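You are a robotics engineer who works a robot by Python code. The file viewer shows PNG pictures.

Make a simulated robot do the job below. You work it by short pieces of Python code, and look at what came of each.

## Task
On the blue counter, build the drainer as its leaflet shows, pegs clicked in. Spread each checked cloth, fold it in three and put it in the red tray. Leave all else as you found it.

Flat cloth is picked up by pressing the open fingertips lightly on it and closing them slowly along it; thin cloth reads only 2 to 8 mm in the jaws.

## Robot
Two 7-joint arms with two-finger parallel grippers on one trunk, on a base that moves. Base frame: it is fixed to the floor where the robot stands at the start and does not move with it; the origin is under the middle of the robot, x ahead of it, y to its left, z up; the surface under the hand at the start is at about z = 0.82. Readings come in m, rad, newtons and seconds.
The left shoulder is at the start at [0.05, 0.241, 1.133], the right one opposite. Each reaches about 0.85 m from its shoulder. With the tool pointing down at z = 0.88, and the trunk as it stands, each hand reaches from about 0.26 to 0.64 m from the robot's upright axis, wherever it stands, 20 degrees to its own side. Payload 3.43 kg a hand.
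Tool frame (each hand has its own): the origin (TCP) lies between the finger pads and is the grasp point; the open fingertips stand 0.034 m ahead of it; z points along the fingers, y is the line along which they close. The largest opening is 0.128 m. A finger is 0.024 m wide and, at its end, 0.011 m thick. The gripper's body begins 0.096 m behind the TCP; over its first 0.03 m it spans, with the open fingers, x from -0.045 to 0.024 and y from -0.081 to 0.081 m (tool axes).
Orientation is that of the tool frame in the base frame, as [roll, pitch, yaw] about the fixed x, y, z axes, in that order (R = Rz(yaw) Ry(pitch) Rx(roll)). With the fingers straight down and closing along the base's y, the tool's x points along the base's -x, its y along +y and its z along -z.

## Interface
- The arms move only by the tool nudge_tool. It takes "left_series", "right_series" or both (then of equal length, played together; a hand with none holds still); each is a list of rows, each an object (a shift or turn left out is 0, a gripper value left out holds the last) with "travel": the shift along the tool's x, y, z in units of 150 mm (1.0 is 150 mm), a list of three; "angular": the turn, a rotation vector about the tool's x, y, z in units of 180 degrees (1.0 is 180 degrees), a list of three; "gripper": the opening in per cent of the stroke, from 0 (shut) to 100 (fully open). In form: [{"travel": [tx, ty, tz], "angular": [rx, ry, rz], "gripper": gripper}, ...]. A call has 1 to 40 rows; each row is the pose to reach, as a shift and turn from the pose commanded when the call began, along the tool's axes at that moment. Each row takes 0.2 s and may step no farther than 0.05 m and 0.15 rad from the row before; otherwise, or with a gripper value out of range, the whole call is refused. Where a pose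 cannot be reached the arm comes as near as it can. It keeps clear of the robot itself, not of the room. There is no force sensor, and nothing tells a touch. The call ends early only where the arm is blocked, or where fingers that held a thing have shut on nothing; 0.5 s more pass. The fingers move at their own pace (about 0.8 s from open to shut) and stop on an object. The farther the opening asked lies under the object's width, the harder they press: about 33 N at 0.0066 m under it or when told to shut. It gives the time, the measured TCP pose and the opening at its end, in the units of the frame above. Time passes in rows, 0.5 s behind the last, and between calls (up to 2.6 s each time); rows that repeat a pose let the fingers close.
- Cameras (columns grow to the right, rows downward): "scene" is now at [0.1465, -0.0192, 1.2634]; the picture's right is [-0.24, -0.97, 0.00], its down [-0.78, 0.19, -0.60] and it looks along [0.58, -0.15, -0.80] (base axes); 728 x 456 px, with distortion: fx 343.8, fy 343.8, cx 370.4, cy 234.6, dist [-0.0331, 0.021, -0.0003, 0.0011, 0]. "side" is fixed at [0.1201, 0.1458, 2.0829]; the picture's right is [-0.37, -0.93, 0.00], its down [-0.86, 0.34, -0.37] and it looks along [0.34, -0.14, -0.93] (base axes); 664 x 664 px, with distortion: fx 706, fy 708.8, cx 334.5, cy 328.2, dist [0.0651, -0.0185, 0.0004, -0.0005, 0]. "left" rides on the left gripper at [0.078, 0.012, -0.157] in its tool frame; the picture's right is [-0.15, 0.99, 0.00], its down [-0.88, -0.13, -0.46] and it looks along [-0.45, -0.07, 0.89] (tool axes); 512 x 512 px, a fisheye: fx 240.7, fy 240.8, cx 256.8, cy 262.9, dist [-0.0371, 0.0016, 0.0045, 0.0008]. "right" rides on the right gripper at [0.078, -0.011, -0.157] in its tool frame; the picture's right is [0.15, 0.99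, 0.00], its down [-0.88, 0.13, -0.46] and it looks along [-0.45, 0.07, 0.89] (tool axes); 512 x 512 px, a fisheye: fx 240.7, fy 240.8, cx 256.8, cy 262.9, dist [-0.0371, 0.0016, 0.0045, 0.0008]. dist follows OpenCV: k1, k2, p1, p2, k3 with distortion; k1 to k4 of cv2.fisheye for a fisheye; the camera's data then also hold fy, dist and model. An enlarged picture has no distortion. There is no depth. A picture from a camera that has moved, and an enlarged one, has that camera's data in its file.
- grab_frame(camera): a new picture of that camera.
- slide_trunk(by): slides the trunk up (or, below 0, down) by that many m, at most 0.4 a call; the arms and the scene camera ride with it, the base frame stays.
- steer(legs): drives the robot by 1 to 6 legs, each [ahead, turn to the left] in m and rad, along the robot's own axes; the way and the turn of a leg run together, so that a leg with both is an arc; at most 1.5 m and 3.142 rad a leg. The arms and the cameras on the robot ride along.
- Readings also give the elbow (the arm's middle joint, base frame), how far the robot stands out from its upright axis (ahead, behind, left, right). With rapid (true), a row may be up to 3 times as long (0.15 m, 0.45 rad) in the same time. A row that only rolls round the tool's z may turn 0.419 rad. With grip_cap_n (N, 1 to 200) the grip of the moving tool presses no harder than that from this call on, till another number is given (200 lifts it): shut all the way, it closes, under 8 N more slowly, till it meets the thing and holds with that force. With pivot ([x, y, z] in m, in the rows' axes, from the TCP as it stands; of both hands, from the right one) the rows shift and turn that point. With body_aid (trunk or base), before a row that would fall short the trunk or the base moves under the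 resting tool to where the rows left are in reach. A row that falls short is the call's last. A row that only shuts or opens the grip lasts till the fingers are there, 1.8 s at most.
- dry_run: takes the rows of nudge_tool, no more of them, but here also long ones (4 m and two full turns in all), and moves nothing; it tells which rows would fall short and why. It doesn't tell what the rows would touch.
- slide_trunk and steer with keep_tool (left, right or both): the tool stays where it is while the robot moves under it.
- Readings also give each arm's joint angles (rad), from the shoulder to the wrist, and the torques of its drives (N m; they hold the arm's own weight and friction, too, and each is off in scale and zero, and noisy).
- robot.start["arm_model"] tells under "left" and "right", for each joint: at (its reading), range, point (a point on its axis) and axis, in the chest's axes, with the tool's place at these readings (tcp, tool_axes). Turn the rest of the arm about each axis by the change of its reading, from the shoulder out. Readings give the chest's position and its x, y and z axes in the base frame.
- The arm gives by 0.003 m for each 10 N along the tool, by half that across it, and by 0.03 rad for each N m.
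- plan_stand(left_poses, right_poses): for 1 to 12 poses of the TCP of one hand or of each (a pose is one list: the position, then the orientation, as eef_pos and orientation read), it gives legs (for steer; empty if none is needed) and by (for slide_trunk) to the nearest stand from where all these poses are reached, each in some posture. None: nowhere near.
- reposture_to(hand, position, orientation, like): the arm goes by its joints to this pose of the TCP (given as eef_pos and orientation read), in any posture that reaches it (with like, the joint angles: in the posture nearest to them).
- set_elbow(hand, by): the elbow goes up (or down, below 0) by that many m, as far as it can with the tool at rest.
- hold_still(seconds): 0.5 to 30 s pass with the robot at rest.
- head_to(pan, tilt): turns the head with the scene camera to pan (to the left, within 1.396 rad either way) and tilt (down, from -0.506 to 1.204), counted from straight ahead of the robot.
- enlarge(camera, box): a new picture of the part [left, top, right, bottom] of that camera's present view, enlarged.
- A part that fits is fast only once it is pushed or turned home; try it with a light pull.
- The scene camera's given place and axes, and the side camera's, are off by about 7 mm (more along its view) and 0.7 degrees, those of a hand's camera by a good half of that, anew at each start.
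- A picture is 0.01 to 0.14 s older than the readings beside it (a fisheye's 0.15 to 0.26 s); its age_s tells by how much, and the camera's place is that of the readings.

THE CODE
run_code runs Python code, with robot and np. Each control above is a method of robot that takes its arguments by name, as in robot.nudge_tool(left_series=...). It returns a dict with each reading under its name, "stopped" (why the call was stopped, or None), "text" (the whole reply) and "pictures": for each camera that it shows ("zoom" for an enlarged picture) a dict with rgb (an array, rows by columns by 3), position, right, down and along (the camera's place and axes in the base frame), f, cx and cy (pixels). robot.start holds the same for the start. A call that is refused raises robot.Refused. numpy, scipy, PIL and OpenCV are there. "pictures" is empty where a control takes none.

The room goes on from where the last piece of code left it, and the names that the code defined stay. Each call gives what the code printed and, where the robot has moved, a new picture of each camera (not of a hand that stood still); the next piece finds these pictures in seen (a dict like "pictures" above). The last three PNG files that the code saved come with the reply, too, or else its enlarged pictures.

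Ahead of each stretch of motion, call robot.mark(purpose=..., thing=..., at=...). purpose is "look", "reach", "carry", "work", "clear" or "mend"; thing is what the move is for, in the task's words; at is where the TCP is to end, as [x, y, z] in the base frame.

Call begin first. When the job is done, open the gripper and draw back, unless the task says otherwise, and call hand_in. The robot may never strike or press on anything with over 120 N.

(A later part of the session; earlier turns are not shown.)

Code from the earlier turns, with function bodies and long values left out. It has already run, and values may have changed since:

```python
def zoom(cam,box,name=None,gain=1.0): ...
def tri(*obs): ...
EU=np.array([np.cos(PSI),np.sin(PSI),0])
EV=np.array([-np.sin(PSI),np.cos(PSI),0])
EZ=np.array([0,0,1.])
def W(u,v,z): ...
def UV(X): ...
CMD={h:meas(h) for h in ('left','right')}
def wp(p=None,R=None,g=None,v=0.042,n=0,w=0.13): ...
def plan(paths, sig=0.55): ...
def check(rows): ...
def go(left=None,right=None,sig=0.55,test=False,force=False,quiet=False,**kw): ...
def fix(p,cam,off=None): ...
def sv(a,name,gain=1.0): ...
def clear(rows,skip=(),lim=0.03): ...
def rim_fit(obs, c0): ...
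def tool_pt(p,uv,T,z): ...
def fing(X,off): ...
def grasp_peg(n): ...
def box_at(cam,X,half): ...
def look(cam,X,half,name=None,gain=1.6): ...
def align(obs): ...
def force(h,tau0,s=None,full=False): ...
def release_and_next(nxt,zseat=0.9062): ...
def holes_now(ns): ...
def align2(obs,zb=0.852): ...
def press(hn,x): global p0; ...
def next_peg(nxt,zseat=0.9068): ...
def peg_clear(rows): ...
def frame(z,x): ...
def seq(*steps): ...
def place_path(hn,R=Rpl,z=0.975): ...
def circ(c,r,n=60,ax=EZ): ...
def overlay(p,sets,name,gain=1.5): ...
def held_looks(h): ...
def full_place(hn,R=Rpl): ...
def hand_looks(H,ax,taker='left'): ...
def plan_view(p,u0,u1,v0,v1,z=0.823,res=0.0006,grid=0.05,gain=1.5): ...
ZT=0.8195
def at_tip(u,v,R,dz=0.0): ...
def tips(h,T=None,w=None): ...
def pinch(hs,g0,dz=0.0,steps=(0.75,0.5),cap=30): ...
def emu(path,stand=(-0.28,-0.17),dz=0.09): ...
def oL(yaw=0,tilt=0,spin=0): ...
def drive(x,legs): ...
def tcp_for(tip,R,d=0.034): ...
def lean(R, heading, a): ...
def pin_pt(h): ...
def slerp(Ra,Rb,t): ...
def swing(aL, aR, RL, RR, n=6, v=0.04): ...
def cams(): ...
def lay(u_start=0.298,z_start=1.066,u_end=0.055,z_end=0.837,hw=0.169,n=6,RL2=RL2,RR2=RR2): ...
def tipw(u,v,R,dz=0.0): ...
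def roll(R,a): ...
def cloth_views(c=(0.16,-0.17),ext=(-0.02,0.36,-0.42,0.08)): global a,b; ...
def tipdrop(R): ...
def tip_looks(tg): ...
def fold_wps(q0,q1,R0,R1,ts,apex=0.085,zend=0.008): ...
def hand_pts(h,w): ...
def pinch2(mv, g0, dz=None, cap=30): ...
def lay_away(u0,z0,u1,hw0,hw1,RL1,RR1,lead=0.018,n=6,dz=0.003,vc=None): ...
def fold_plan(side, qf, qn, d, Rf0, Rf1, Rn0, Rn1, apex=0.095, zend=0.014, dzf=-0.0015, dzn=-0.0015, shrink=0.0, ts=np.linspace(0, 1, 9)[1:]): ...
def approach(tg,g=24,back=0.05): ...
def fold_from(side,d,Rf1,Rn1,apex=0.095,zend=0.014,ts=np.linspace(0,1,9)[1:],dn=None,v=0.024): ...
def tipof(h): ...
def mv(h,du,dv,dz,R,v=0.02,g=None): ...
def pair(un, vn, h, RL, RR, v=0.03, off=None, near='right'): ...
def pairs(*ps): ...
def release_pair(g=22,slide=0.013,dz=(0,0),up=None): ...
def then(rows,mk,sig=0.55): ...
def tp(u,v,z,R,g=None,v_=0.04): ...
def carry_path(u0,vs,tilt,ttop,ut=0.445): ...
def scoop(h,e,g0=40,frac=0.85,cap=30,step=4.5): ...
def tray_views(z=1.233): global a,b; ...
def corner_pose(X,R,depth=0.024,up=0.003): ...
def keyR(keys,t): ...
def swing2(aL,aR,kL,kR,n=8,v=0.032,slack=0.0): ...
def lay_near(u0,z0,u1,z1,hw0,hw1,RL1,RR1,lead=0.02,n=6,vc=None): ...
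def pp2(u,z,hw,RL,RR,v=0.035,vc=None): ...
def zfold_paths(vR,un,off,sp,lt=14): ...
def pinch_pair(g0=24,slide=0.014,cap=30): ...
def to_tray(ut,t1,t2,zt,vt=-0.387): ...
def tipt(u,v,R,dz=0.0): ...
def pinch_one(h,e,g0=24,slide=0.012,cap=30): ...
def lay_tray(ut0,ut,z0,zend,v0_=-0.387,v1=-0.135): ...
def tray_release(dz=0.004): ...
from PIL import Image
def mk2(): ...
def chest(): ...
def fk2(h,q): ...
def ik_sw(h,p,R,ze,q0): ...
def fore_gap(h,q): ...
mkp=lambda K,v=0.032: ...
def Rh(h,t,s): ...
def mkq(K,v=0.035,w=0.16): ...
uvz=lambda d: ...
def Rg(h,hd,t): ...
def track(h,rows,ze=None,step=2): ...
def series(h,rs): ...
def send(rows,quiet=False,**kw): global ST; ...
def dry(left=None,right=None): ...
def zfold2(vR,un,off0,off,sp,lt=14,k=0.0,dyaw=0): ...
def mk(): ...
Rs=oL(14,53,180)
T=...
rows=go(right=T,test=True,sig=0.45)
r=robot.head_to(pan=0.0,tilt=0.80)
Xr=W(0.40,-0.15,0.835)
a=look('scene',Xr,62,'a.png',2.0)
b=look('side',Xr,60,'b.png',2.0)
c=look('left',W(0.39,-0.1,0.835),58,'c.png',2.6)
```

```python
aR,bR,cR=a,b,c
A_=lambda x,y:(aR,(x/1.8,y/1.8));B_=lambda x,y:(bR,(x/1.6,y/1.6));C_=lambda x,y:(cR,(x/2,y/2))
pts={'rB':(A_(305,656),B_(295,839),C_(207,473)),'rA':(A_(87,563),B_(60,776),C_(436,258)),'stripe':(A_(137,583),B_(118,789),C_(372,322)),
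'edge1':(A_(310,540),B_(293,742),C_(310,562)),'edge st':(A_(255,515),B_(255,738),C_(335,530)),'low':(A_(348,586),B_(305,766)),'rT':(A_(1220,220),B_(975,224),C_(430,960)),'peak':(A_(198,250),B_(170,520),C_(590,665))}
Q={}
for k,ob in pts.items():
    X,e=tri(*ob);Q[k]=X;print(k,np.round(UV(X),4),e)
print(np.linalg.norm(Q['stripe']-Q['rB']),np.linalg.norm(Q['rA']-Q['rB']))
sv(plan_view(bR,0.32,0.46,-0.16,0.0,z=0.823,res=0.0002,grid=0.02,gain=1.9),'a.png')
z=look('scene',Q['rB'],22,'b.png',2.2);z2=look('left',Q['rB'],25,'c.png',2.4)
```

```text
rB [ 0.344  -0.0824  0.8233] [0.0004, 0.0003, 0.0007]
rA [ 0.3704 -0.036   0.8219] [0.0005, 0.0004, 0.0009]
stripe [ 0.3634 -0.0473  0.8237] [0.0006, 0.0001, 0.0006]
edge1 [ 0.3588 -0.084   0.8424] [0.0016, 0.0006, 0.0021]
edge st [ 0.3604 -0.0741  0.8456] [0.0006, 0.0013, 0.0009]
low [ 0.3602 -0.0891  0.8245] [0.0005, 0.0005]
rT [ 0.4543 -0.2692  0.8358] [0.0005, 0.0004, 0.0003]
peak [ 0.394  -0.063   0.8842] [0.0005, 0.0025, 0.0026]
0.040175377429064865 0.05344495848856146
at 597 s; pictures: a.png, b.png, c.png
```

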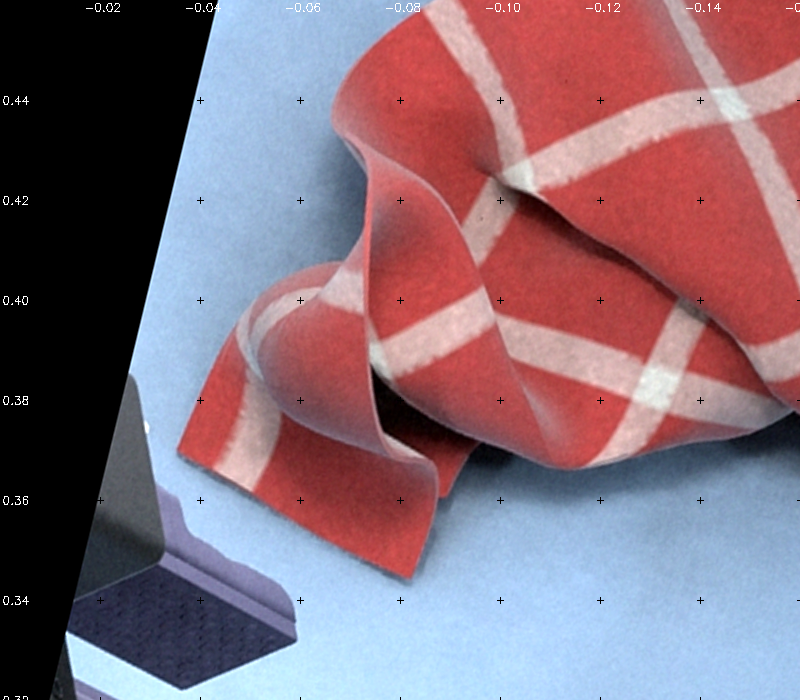

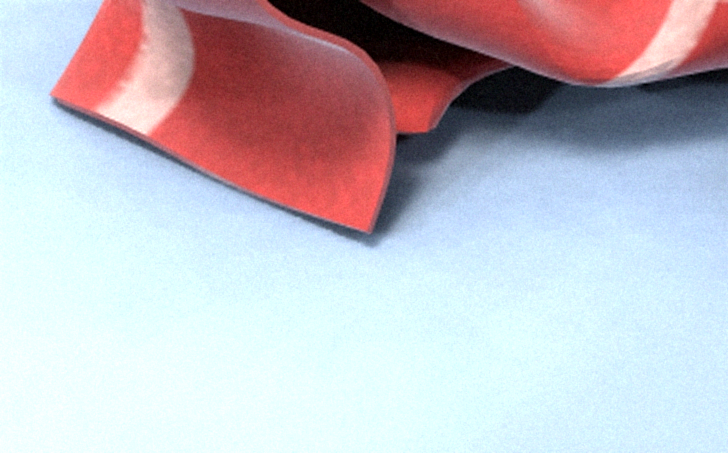

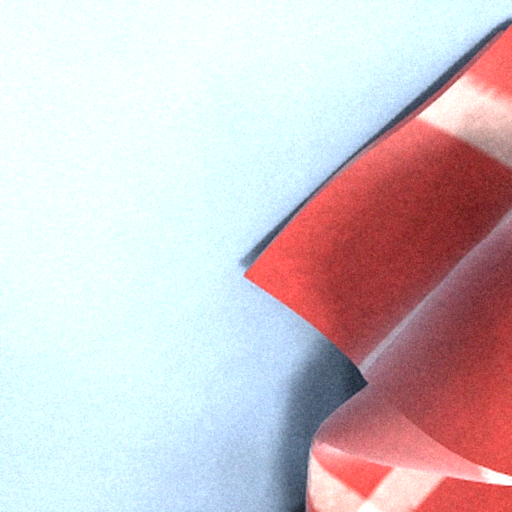

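```python
eB=np.cos(np.radians(14))*EU+np.sin(np.radians(14))*EV;nB=np.cross(EZ,eB)
for tl_ in (18,26,34):
    RB=lean(oL(-76,tl_,0),14,5)
    c_=UV(Q['rB']+0.002*eB+0.004*nB)
    pB=tipw(c_[0],c_[1],RB,0.0)
    L=[tp(0.295,-0.05,ZT+0.10,slerp(CMD['left'][1],RB,0.5)),tp(0.32,-0.07,ZT+0.08,RB,24),wp(pB+0.045*EZ-0.006*eB,RB,v=0.025),wp(pB,RB,v=0.014)]
    print(tl_,end=' ');rows=go(left=L,test=True);clear(rows,lim=0.04)
```

```text
18 10 rows: every row is in reach
clearance: {'l:counter': (-0.001, 9), 'l:shelf': (0.018, 3)}
26 9 rows: every row is in reach
clearance: {'l:counter': (-0.002, 8), 'l:shelf': (0.032, 2)}
34 9 rows: every row is in reach
clearance: {'l:counter': (-0.002, 8)}
at 597 s; pictures: scene, side
```

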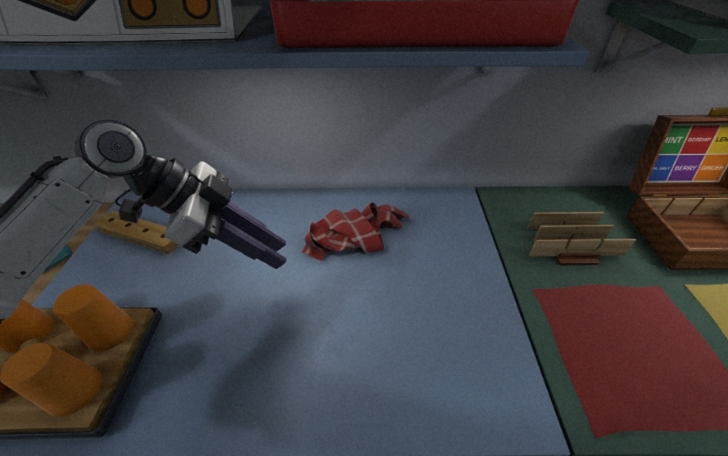

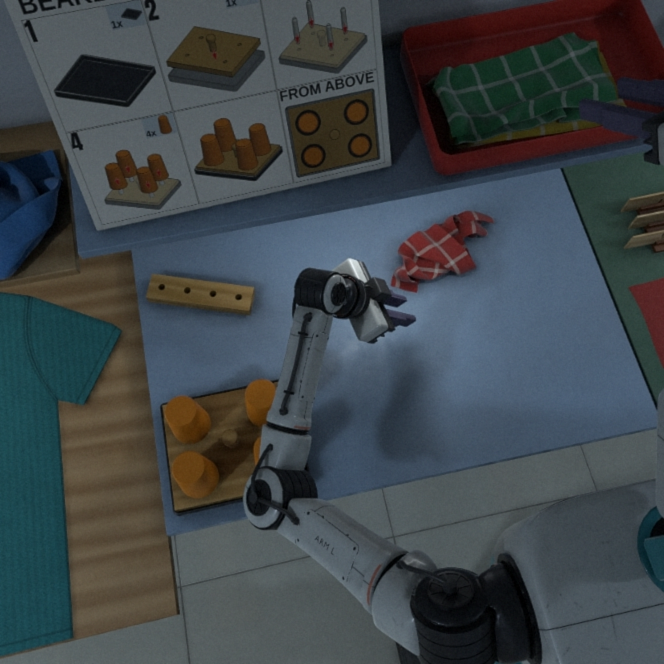

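```python
RB=lean(oL(-76,27,0),14,5)
c_=UV(Q['rB']+0.002*eB+0.004*nB);pB=tipw(c_[0],c_[1],RB,0.0)
L=[tp(0.288,-0.048,ZT+0.085,slerp(CMD['left'][1],RB,0.35)),tp(0.305,-0.065,ZT+0.065,slerp(CMD['left'][1],RB,0.7),24),wp(pB+0.035*EZ-0.016*eB,RB,v=0.025),wp(pB,RB,v=0.012)]
Rr=[tp(0.265,-0.325,1.35,oL(33,54,180)),tp(0.205,-0.37,1.26,oL(60,56,180)),tp(0.19,-0.365,1.11,oL(80,64,180)),tp(0.19,-0.33,1.0,oL(84,74,180))]
rows=go(left=L,right=Rr,test=True);clear(rows,lim=0.05)
if 'every row' in check(rows):
    robot.mark(purpose='reach',thing='red checked cloth',at=list(map(float,pB)))
    send(rows)
    a=look('scene',Q['rB'],26,'a.png',2.2);b=look('left',Q['rB'],32,'b.png',2.4);c=look('right',Q['rB'],28,'c.png',2.0)
```

```text
15 rows: every row is in reach
clearance: {'l:counter': (-0.002, 14), 'l:shelf': (0.049, 0)}
t 600.0 stopped=None
 left p=[ 0.5938 -0.2027  0.8576] dp(mm)=[-1.4 -0.6  1.4] dR(deg)=[-0.1   0.11  0.01] w=0.0319 q=[ 0.915  0.323 -0.806  1.093  1.094 -1.295 -0.895]
 right p=[ 0.397  -0.46    1.0081] dp(mm)=[-1.2  0.6 -0.2] dR(deg)=[ 0.02 -0.03 -0.04] w=0.0486 q=[ 1.199  1.199 -1.574  1.648 -0.272  0.937 -1.789]
at 600 s; pictures: scene, right, left, side, a.png, b.png, c.png
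```

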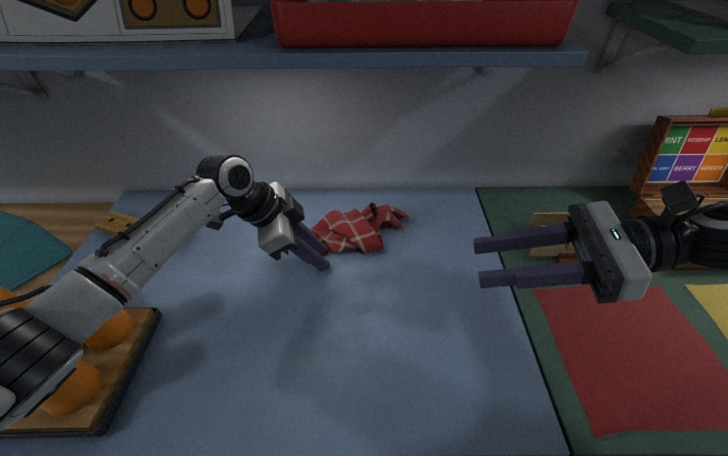

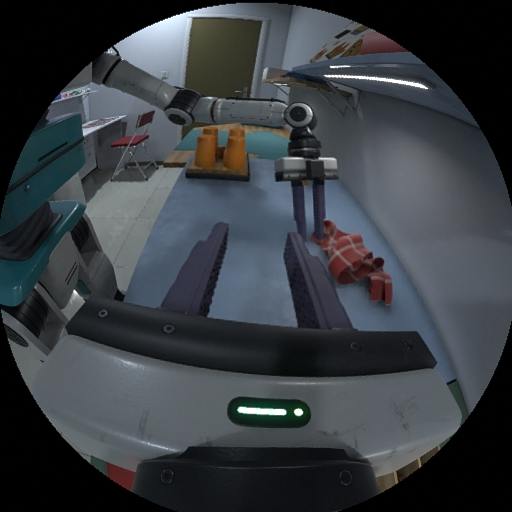

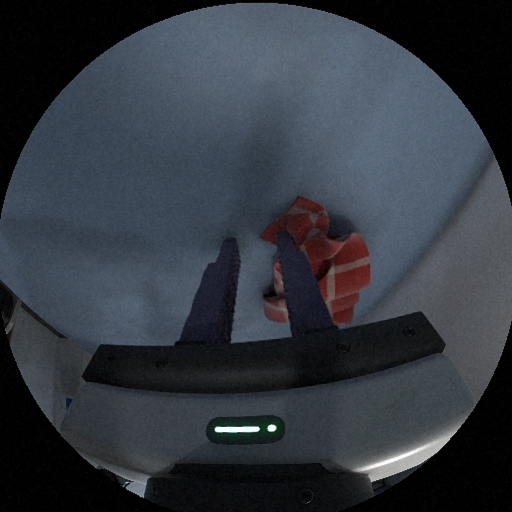

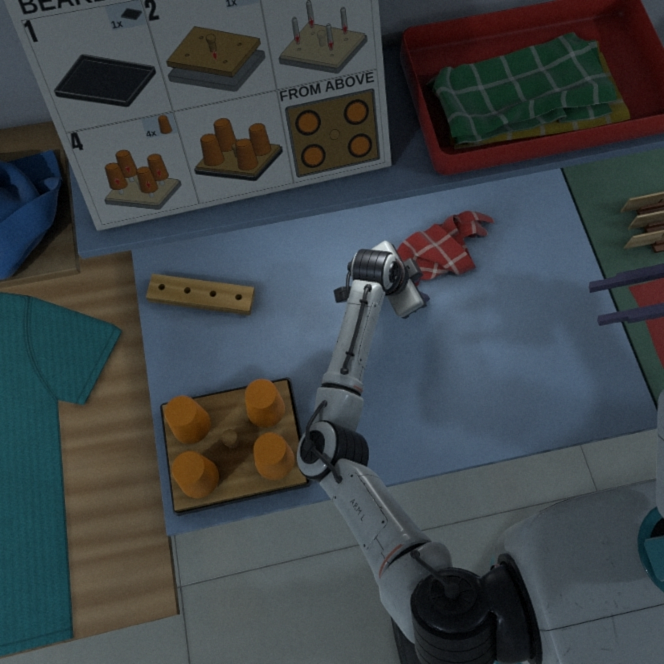

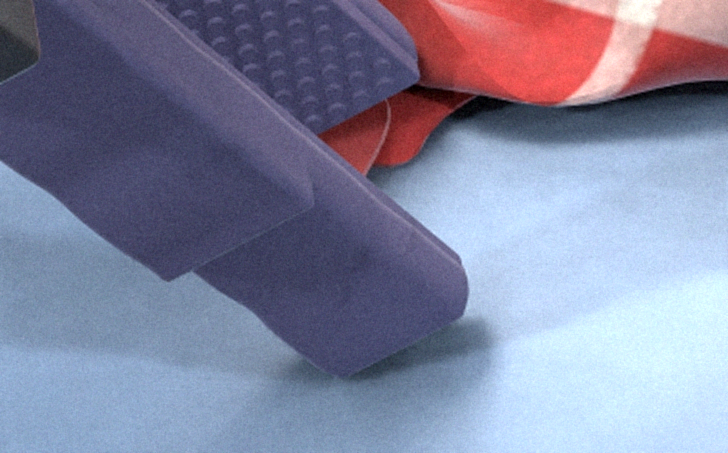

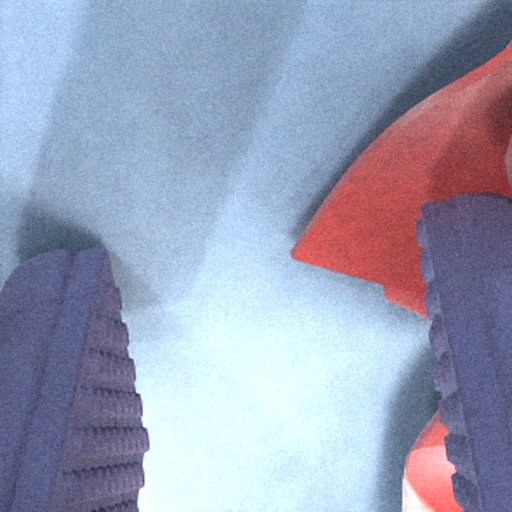

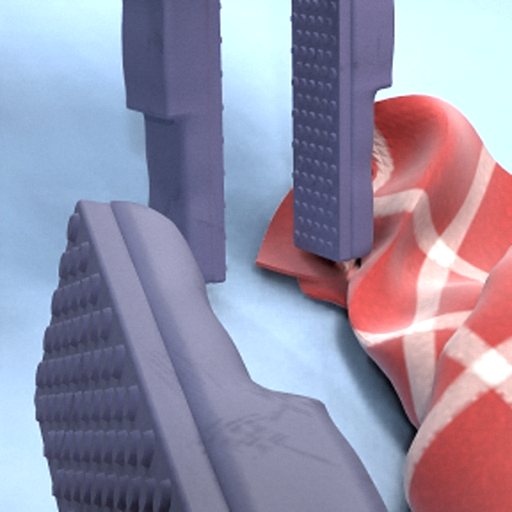

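```python
robot.mark(purpose='work',thing='red checked cloth',at=list(map(float,CMD['left'][0]+0.0135*eB)))
pinch_one('left',eB,g0=24,slide=0.0135)
X=tipof('left')
a=look('scene',X,26,'a.png',2.2);b=look('left',X,32,'b.png',2.4);c=look('right',X,28,'c.png',2.0)
```

```text
t 601.5 stopped=None
 left p=[ 0.6088 -0.2016  0.8579] dp(mm)=[ 0.1 -0.6  1.7] dR(deg)=[-0.32 -0.25 -0.21] w=0.0000 q=[ 0.949  0.293 -0.799  0.995  1.107 -1.281 -0.958]
 right p=[ 0.3969 -0.4603  1.0086] dp(mm)=[-1.3  0.3  0.3] dR(deg)=[-0.09 -0.   -0.04] w=0.0486 q=[ 1.201  1.201 -1.574  1.649 -0.276  0.937 -1.785]
at 602 s; pictures: scene, left, side, a.png, b.png, c.png
```

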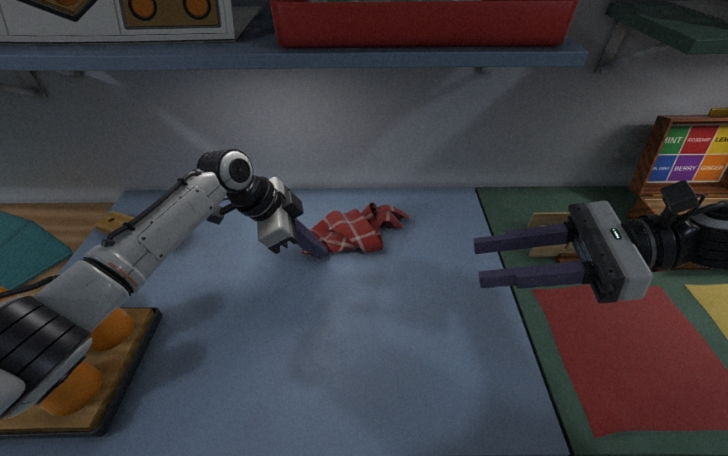

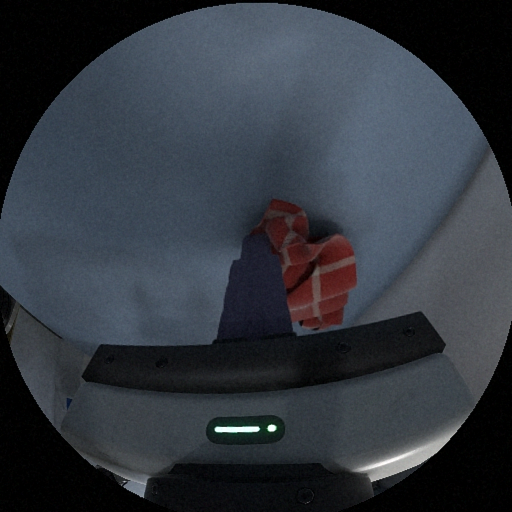

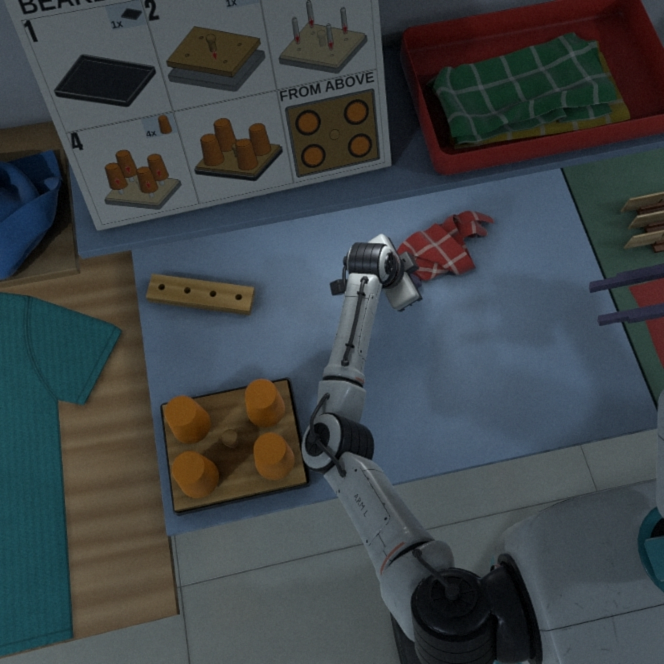

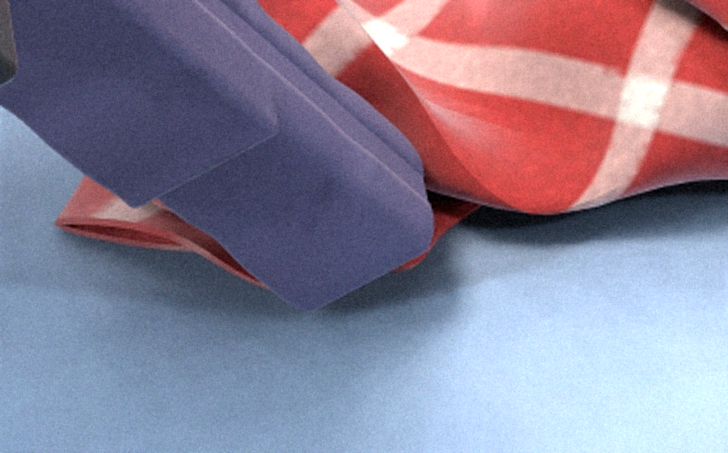

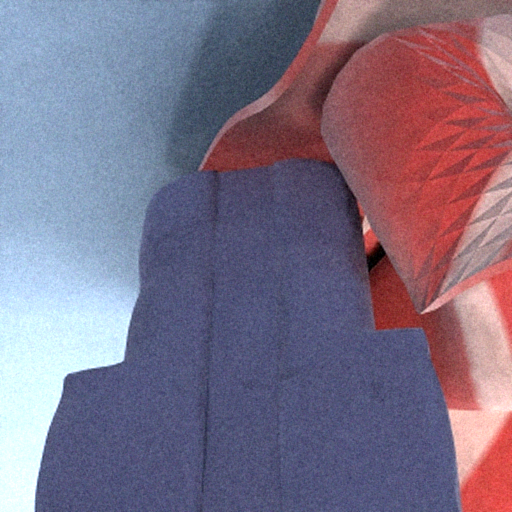

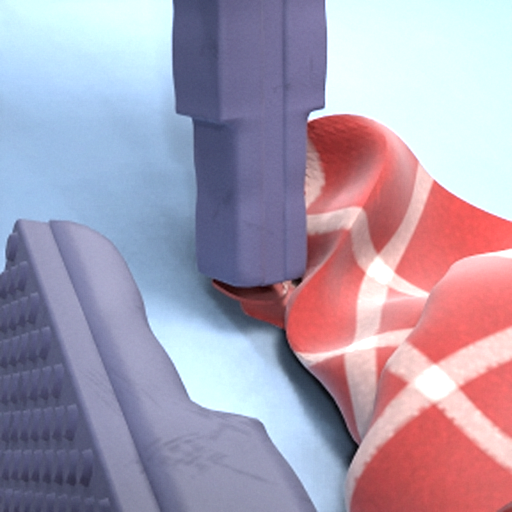

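```python
p,R=CMD['left']
robot.mark(purpose='mend',thing='red checked cloth',at=list(map(float,p+0.035*EZ)))
go(left=[wp(p+0.012*EZ-0.003*eB,R,0,v=0.014),wp(p+0.036*EZ-0.012*eB,R,26,v=0.02)])
X=Q['rB']+0.015*eB
a=look('scene',X,26,'a.png',2.2);b=look('left',X,40,'b.png',2.4);c=look('right',X,24,'c.png',2.0)
```

```text
t 602.8 stopped=None
 left p=[ 0.5965 -0.2025  0.8919] dp(mm)=[-0.2 -0.5 -0.3] dR(deg)=[-0.1   0.11  0.12] w=0.0331 q=[ 0.955  0.337 -0.789  1.141  1.105 -1.363 -0.853]
 right p=[ 0.3973 -0.4603  1.0084] dp(mm)=[-0.9  0.3  0.1] dR(deg)=[-0.08  0.05  0.02] w=0.0486 q=[ 1.201  1.201 -1.574  1.649 -0.276  0.937 -1.785]
at 603 s; pictures: scene, left, side, a.png, b.png, c.png
```

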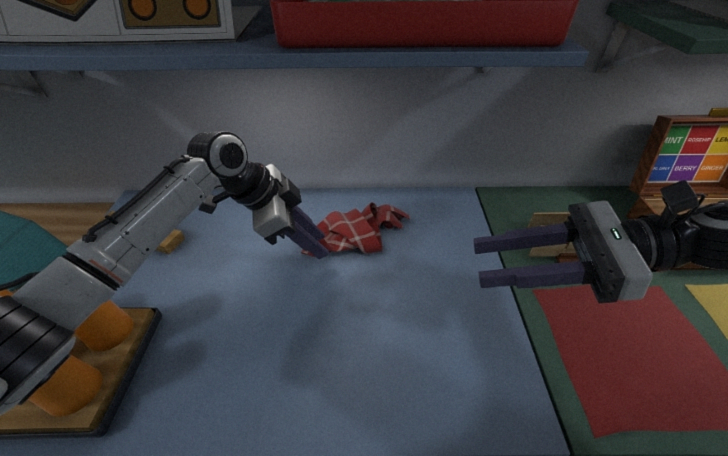

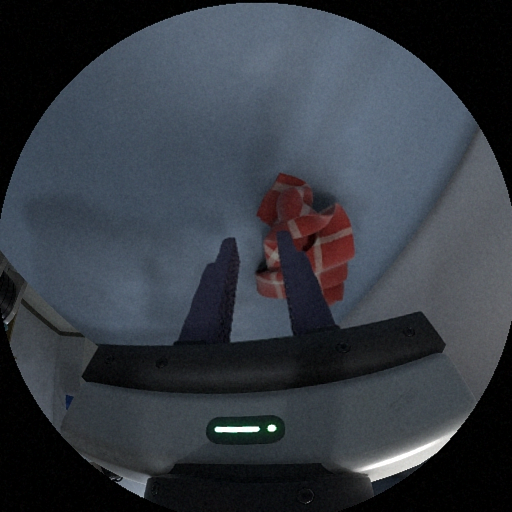

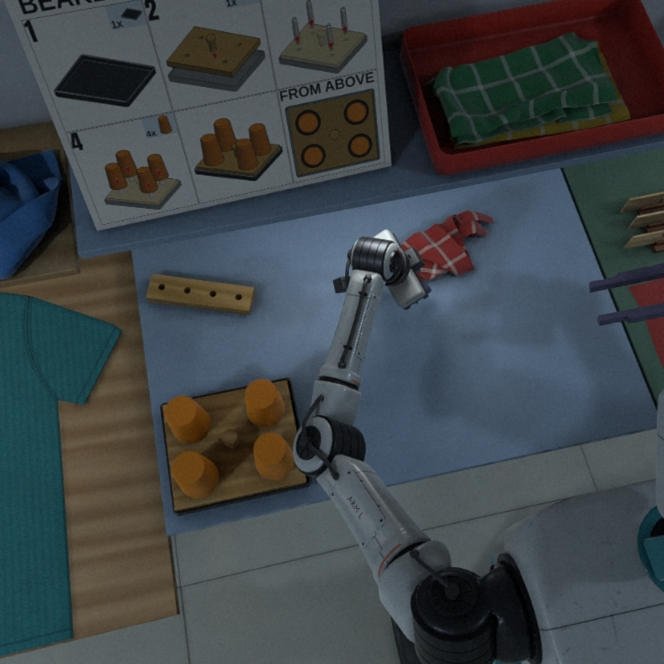

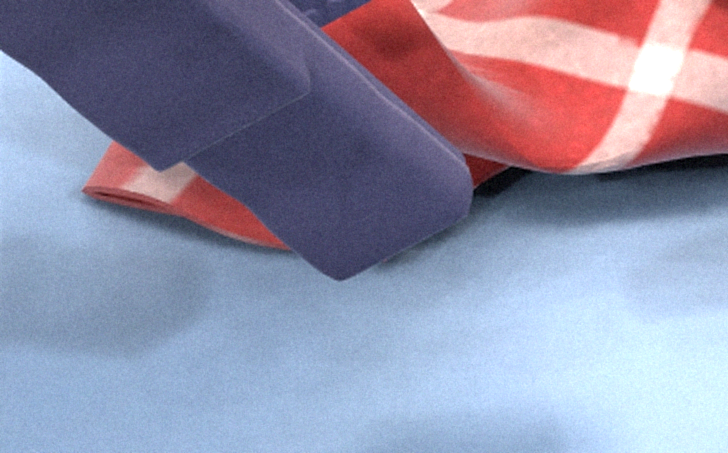

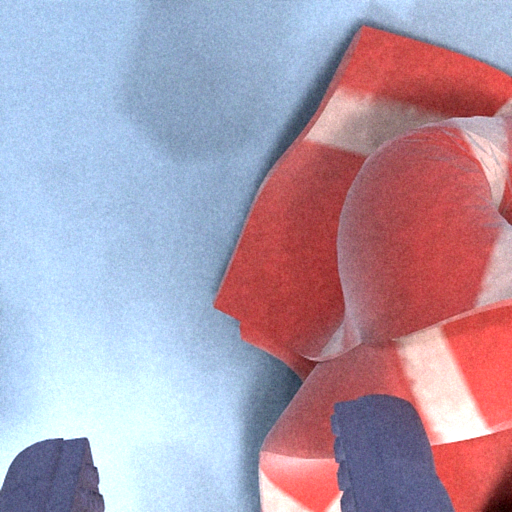

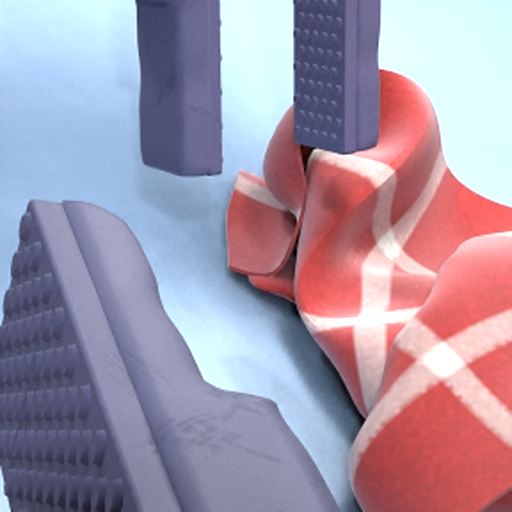

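```python
RP=oL(12,36,0)
L=[tp(0.338,-0.078,0.885,slerp(CMD['left'][1],RP,0.45),24),tp(0.345,-0.072,0.915,RP)]
rows=go(left=L,test=True);clear(rows,lim=0.06)
if 'every row' in check(rows):
    robot.mark(purpose='reach',thing='red checked cloth',at=list(map(float,W(0.385,-0.066,0.868)-0.03*RP[:,2])))
    send(rows)
    X=W(0.385,-0.068,0.865)
    a=look('side',X,32,'a.png',2.2);b=look('left',X,50,'b.png',2.4);c=look('right',X,26,'c.png',2.0)
```

```text
14 rows: every row is in reach
clearance: {'l:counter': (0.035, 0), 'l:shelf': (0.049, 0)}
t 606.1 stopped=None
 left p=[ 0.5813 -0.2035  0.9388] dp(mm)=[-0.5 -0.2 -0.5] dR(deg)=[-0.08  0.19  0.3 ] w=0.0300 q=[ 0.777  0.145 -0.77   1.581  0.127 -1.682  0.929]
 right p=[ 0.3974 -0.4604  1.0083] dp(mm)=[-0.8  0.2  0. ] dR(deg)=[-0.09  0.02 -0.09] w=0.0486 q=[ 1.201  1.201 -1.574  1.648 -0.276  0.937 -1.785]
at 606 s; pictures: scene, left, side, a.png, b.png, c.png
```

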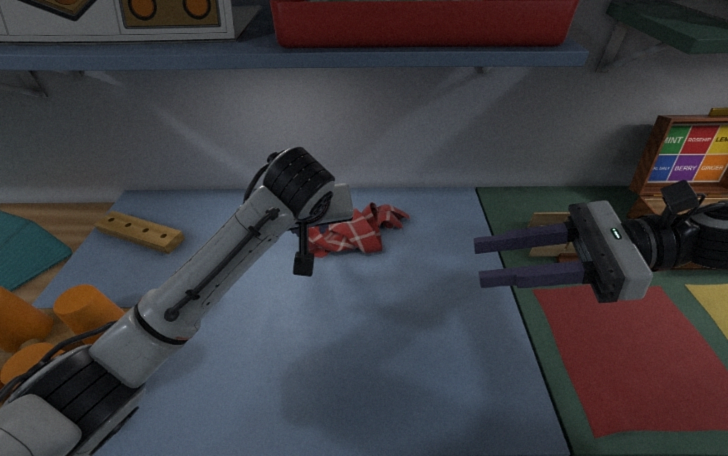

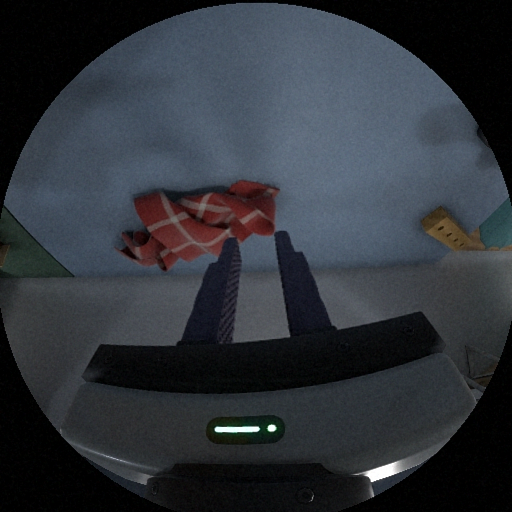

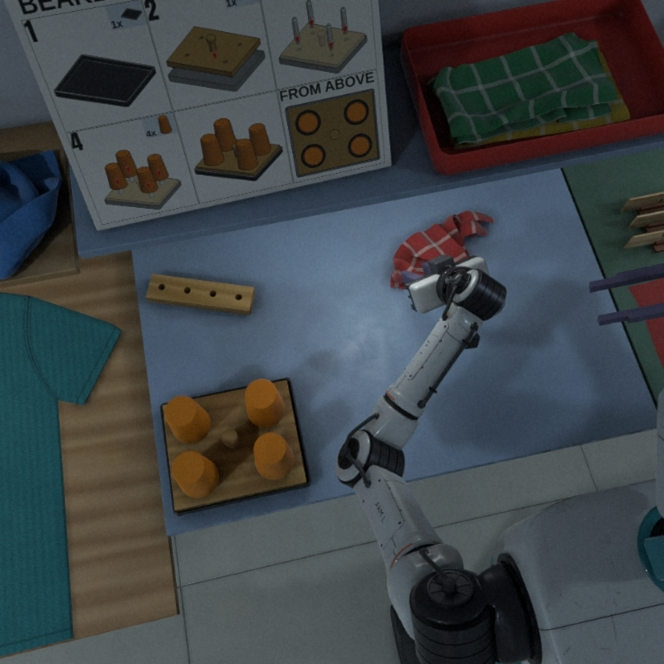

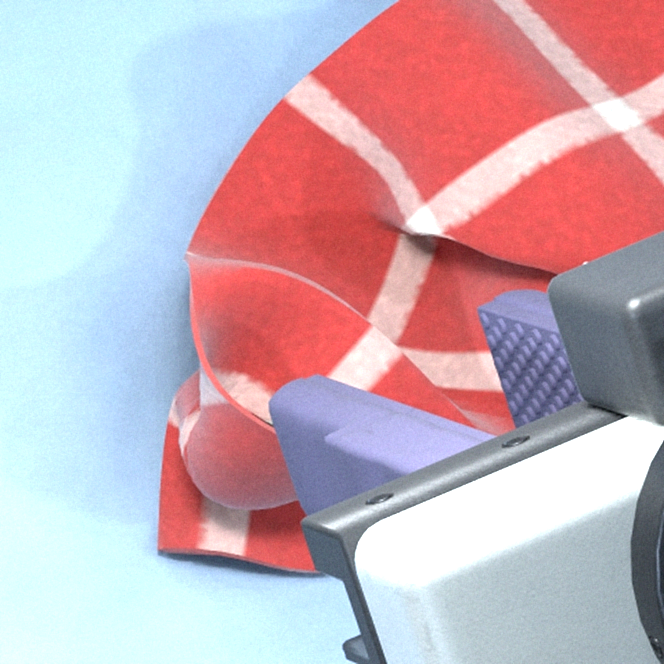

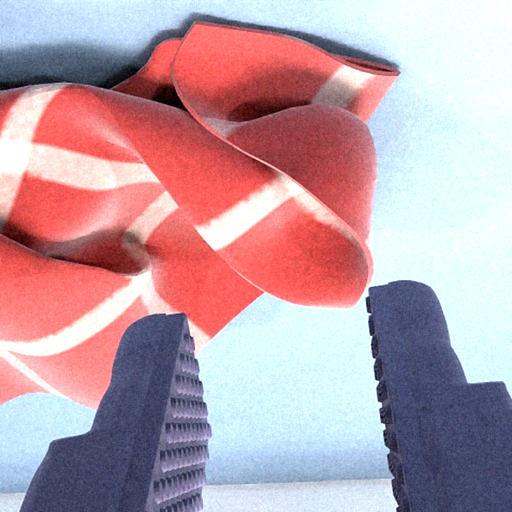

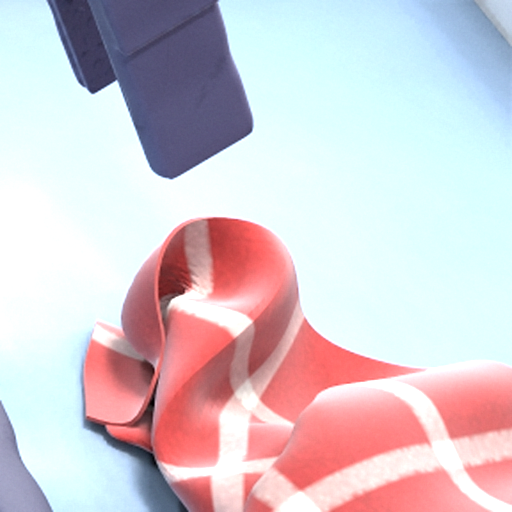

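```python
for nm,ob in (('st2',((b,(335,220)),(a,(204,368)),(c,(197,219)))),('U',((b,(362,297)),(a,(189,258)),(c,(262,228)))),('st1',((b,(212,127)),(c,(155,365)))),('tip',((b,(196,22)),(c,(85,418)))),('mid',((b,(285,172)),(a,(262,422)),(c,(160,262))))):
    X,e=tri(*ob);Q[nm]=X;print(nm,np.round(UV(X),4),e)
```

```text
st2 [ 0.3813 -0.046   0.8606] [0.0067, 0.0037, 0.0042]
U [ 0.4022 -0.0434  0.8633] [0.003, 0.0046, 0.0018]
st1 [ 0.3684 -0.0774  0.8382] [0.0002, 0.0002]
tip [ 0.3534 -0.0806  0.8216] [0.0001, 0.0001]
mid [ 0.3714 -0.0566  0.8535] [0.0067, 0.0047, 0.0036]
at 606 s; pictures: none, as the robot has not moved
```

```python
RP=oL(20,36,0)
L=[tp(0.372,-0.049,0.886,RP,24,v_=0.028),tp(0.392,-0.042,0.8515,RP,v_=0.016)]
rows=plan({'left':L});rows['left']+=[(*rows['left'][-1][:2],0)]*2
t=check(rows);print(t);clear(rows,lim=0.05)
overlay(b,[tips('left',rows['left'][-1][:2])],'b.png',2.4);overlay(a,[tips('left',rows['left'][-1][:2])],'a.png',2.2);overlay(c,[tips('left',rows['left'][-1][:2])],'c.png',2.0)
```

```text
every row is in reach
clearance: {'l:counter': (0.021, 5)}
at 606 s; pictures: scene, side, b.png, a.png, c.png
```

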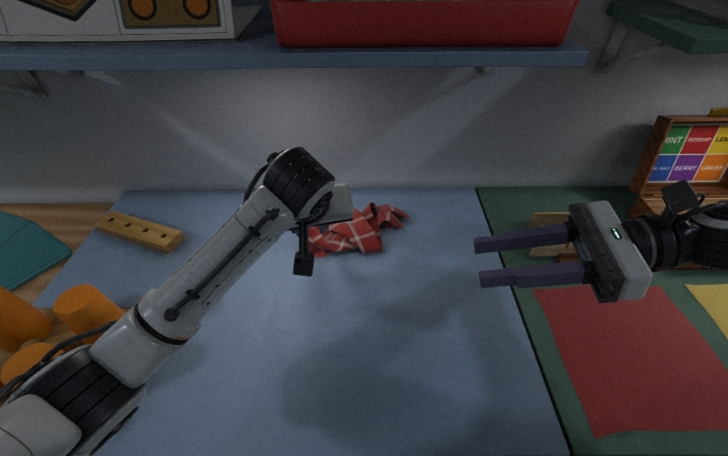

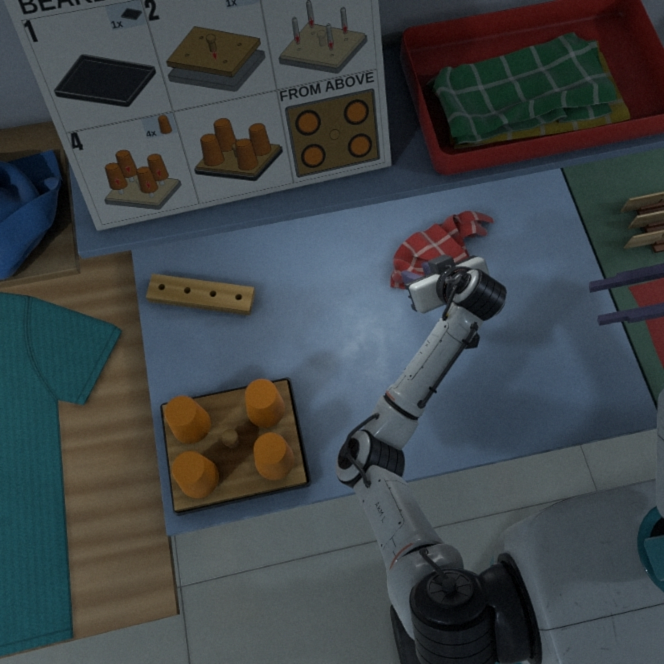

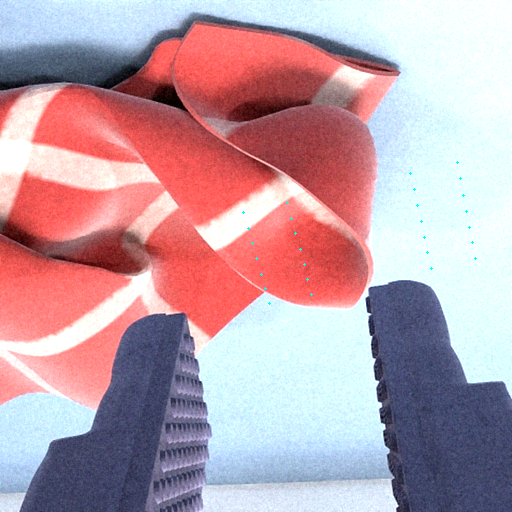

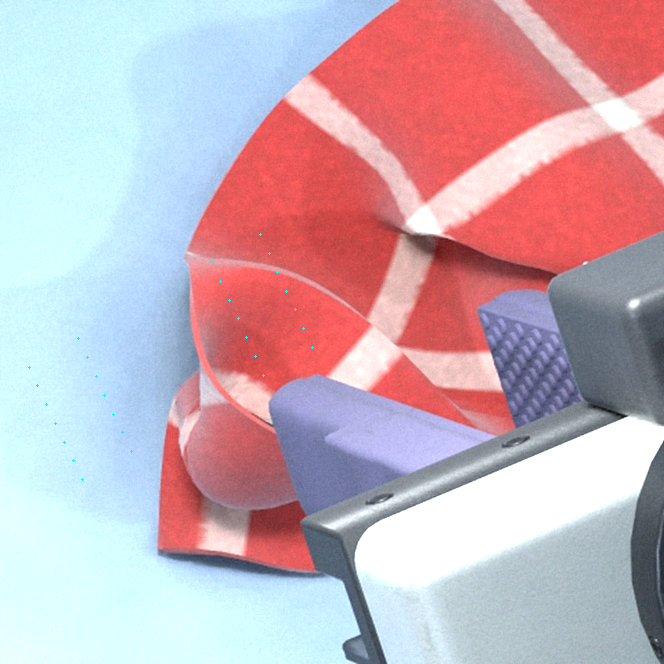

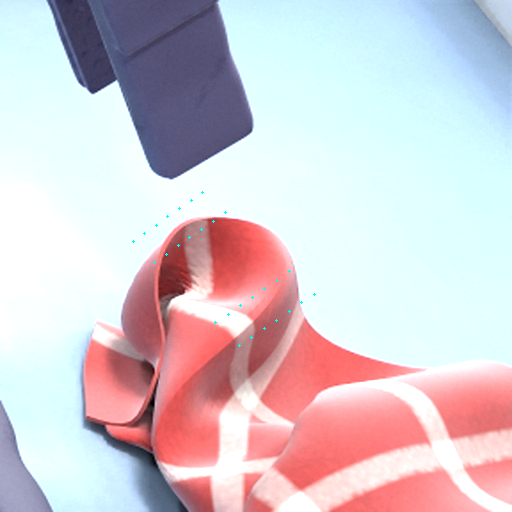

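```python
L=[tp(0.370,-0.05,0.885,RP,24,v_=0.028),tp(0.388,-0.044,0.849,RP,v_=0.016)]
rows=plan({'left':L});rows['left']+=[(*rows['left'][-1][:2],0)]*2
robot.mark(purpose='reach',thing='red checked cloth',at=list(map(float,rows['left'][-1][0])))
send(rows,grip_cap_n=30)
X=tipof('left')
b=look('left',X,50,'b.png',2.4);c=look('right',X,26,'c.png',2.0)
```

```text
t 608.5 stopped=None
 left p=[ 0.6282 -0.185   0.8722] dp(mm)=[-0.7 -0.2 -1.1] dR(deg)=[-0.05 -0.11  0.09] w=0.0021 q=[ 0.777  0.098 -0.764  1.267  0.044 -1.464  1.014]
 right p=[ 0.3974 -0.4604  1.0083] dp(mm)=[-0.8  0.2  0. ] dR(deg)=[-0.08  0.05  0.02] w=0.0486 q=[ 1.201  1.201 -1.574  1.648 -0.276  0.937 -1.785]
at 609 s; pictures: scene, left, side, b.png, c.png
```

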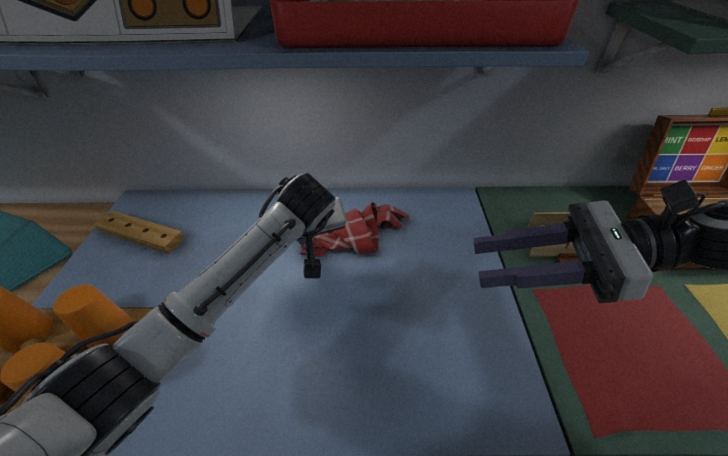

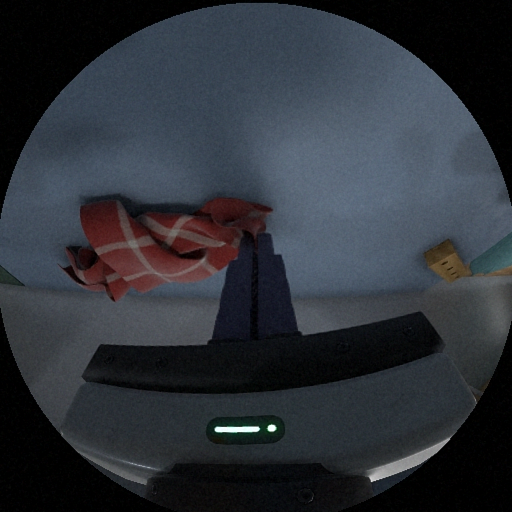

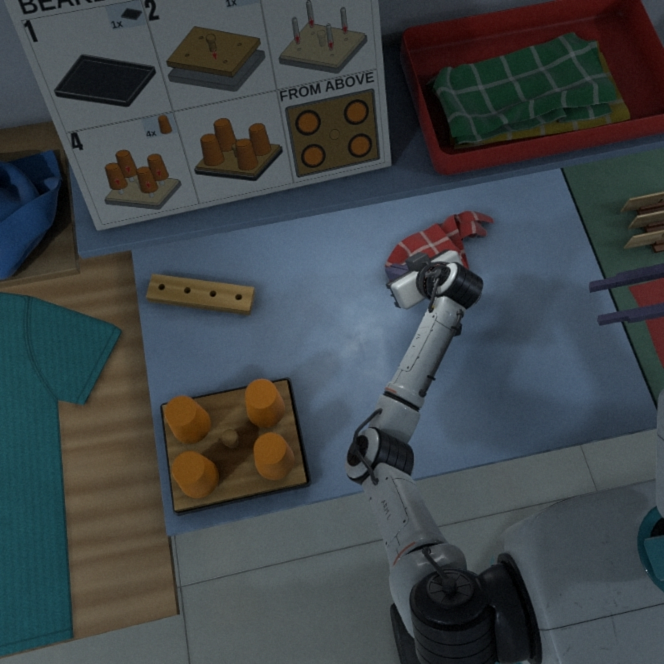

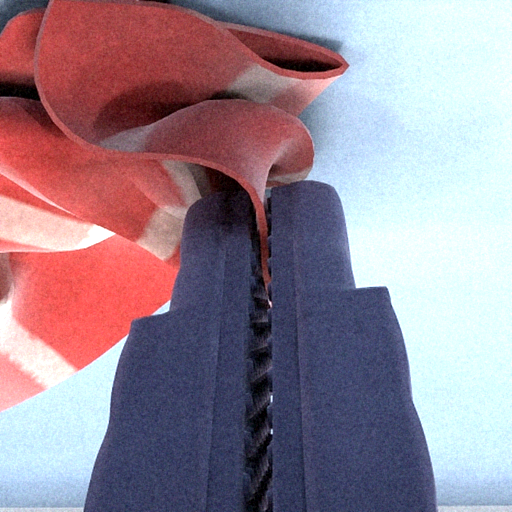

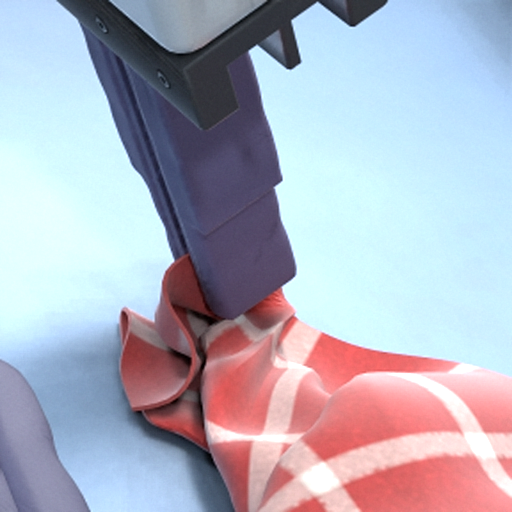

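```python
RH=lean(oL(20,36,0),100,20)
L=[tp(0.365,-0.044,0.895,RP,v_=0.025),tp(0.28,-0.04,1.0,slerp(RP,RH,0.3),v_=0.036),tp(0.215,-0.025,1.16,slerp(RP,RH,0.7),v_=0.036),tp(0.195,-0.01,1.325,RH,v_=0.033)]
rows=go(left=L,test=True,sig=0.7);clear(rows,lim=0.06)
if 'every row' in check(rows):
    robot.mark(purpose='carry',thing='red checked cloth',at=list(map(float,rows['left'][-1][0])))
    send(rows)
    r=robot.hold_still(seconds=1.0)
    a=look('scene',W(0.19,-0.01,1.08),210,'a.png',2.0);b=fix(zoom('right',[190,40,340,190],'b.png',1.8),'right');c=look('side',W(0.19,-0.01,1.05),100,'c.png',2.2)
    Image.open('b.png').resize((1024,1024),Image.LANCZOS).save('b.png')
```

```text
18 rows: every row is in reach
clearance: {'l:counter': (0.024, 0)}
t 612.8 stopped=None
 left p=[ 0.4426 -0.1288  1.3461] dp(mm)=[-1.2  0.2 -0.7] dR(deg)=[ 0.08 -0.12 -0.04] w=0.0019 q=[ 2.59   0.295 -1.838  1.602  1.792 -1.885  1.286]
 right p=[ 0.3974 -0.4604  1.0082] dp(mm)=[-0.8  0.2 -0.1] dR(deg)=[-0.08  0.05 -0.09] w=0.0486 q=[ 1.201  1.199 -1.576  1.648 -0.274  0.937 -1.787]
at 616 s; pictures: scene, left, side, a.png, c.png, b.png
```

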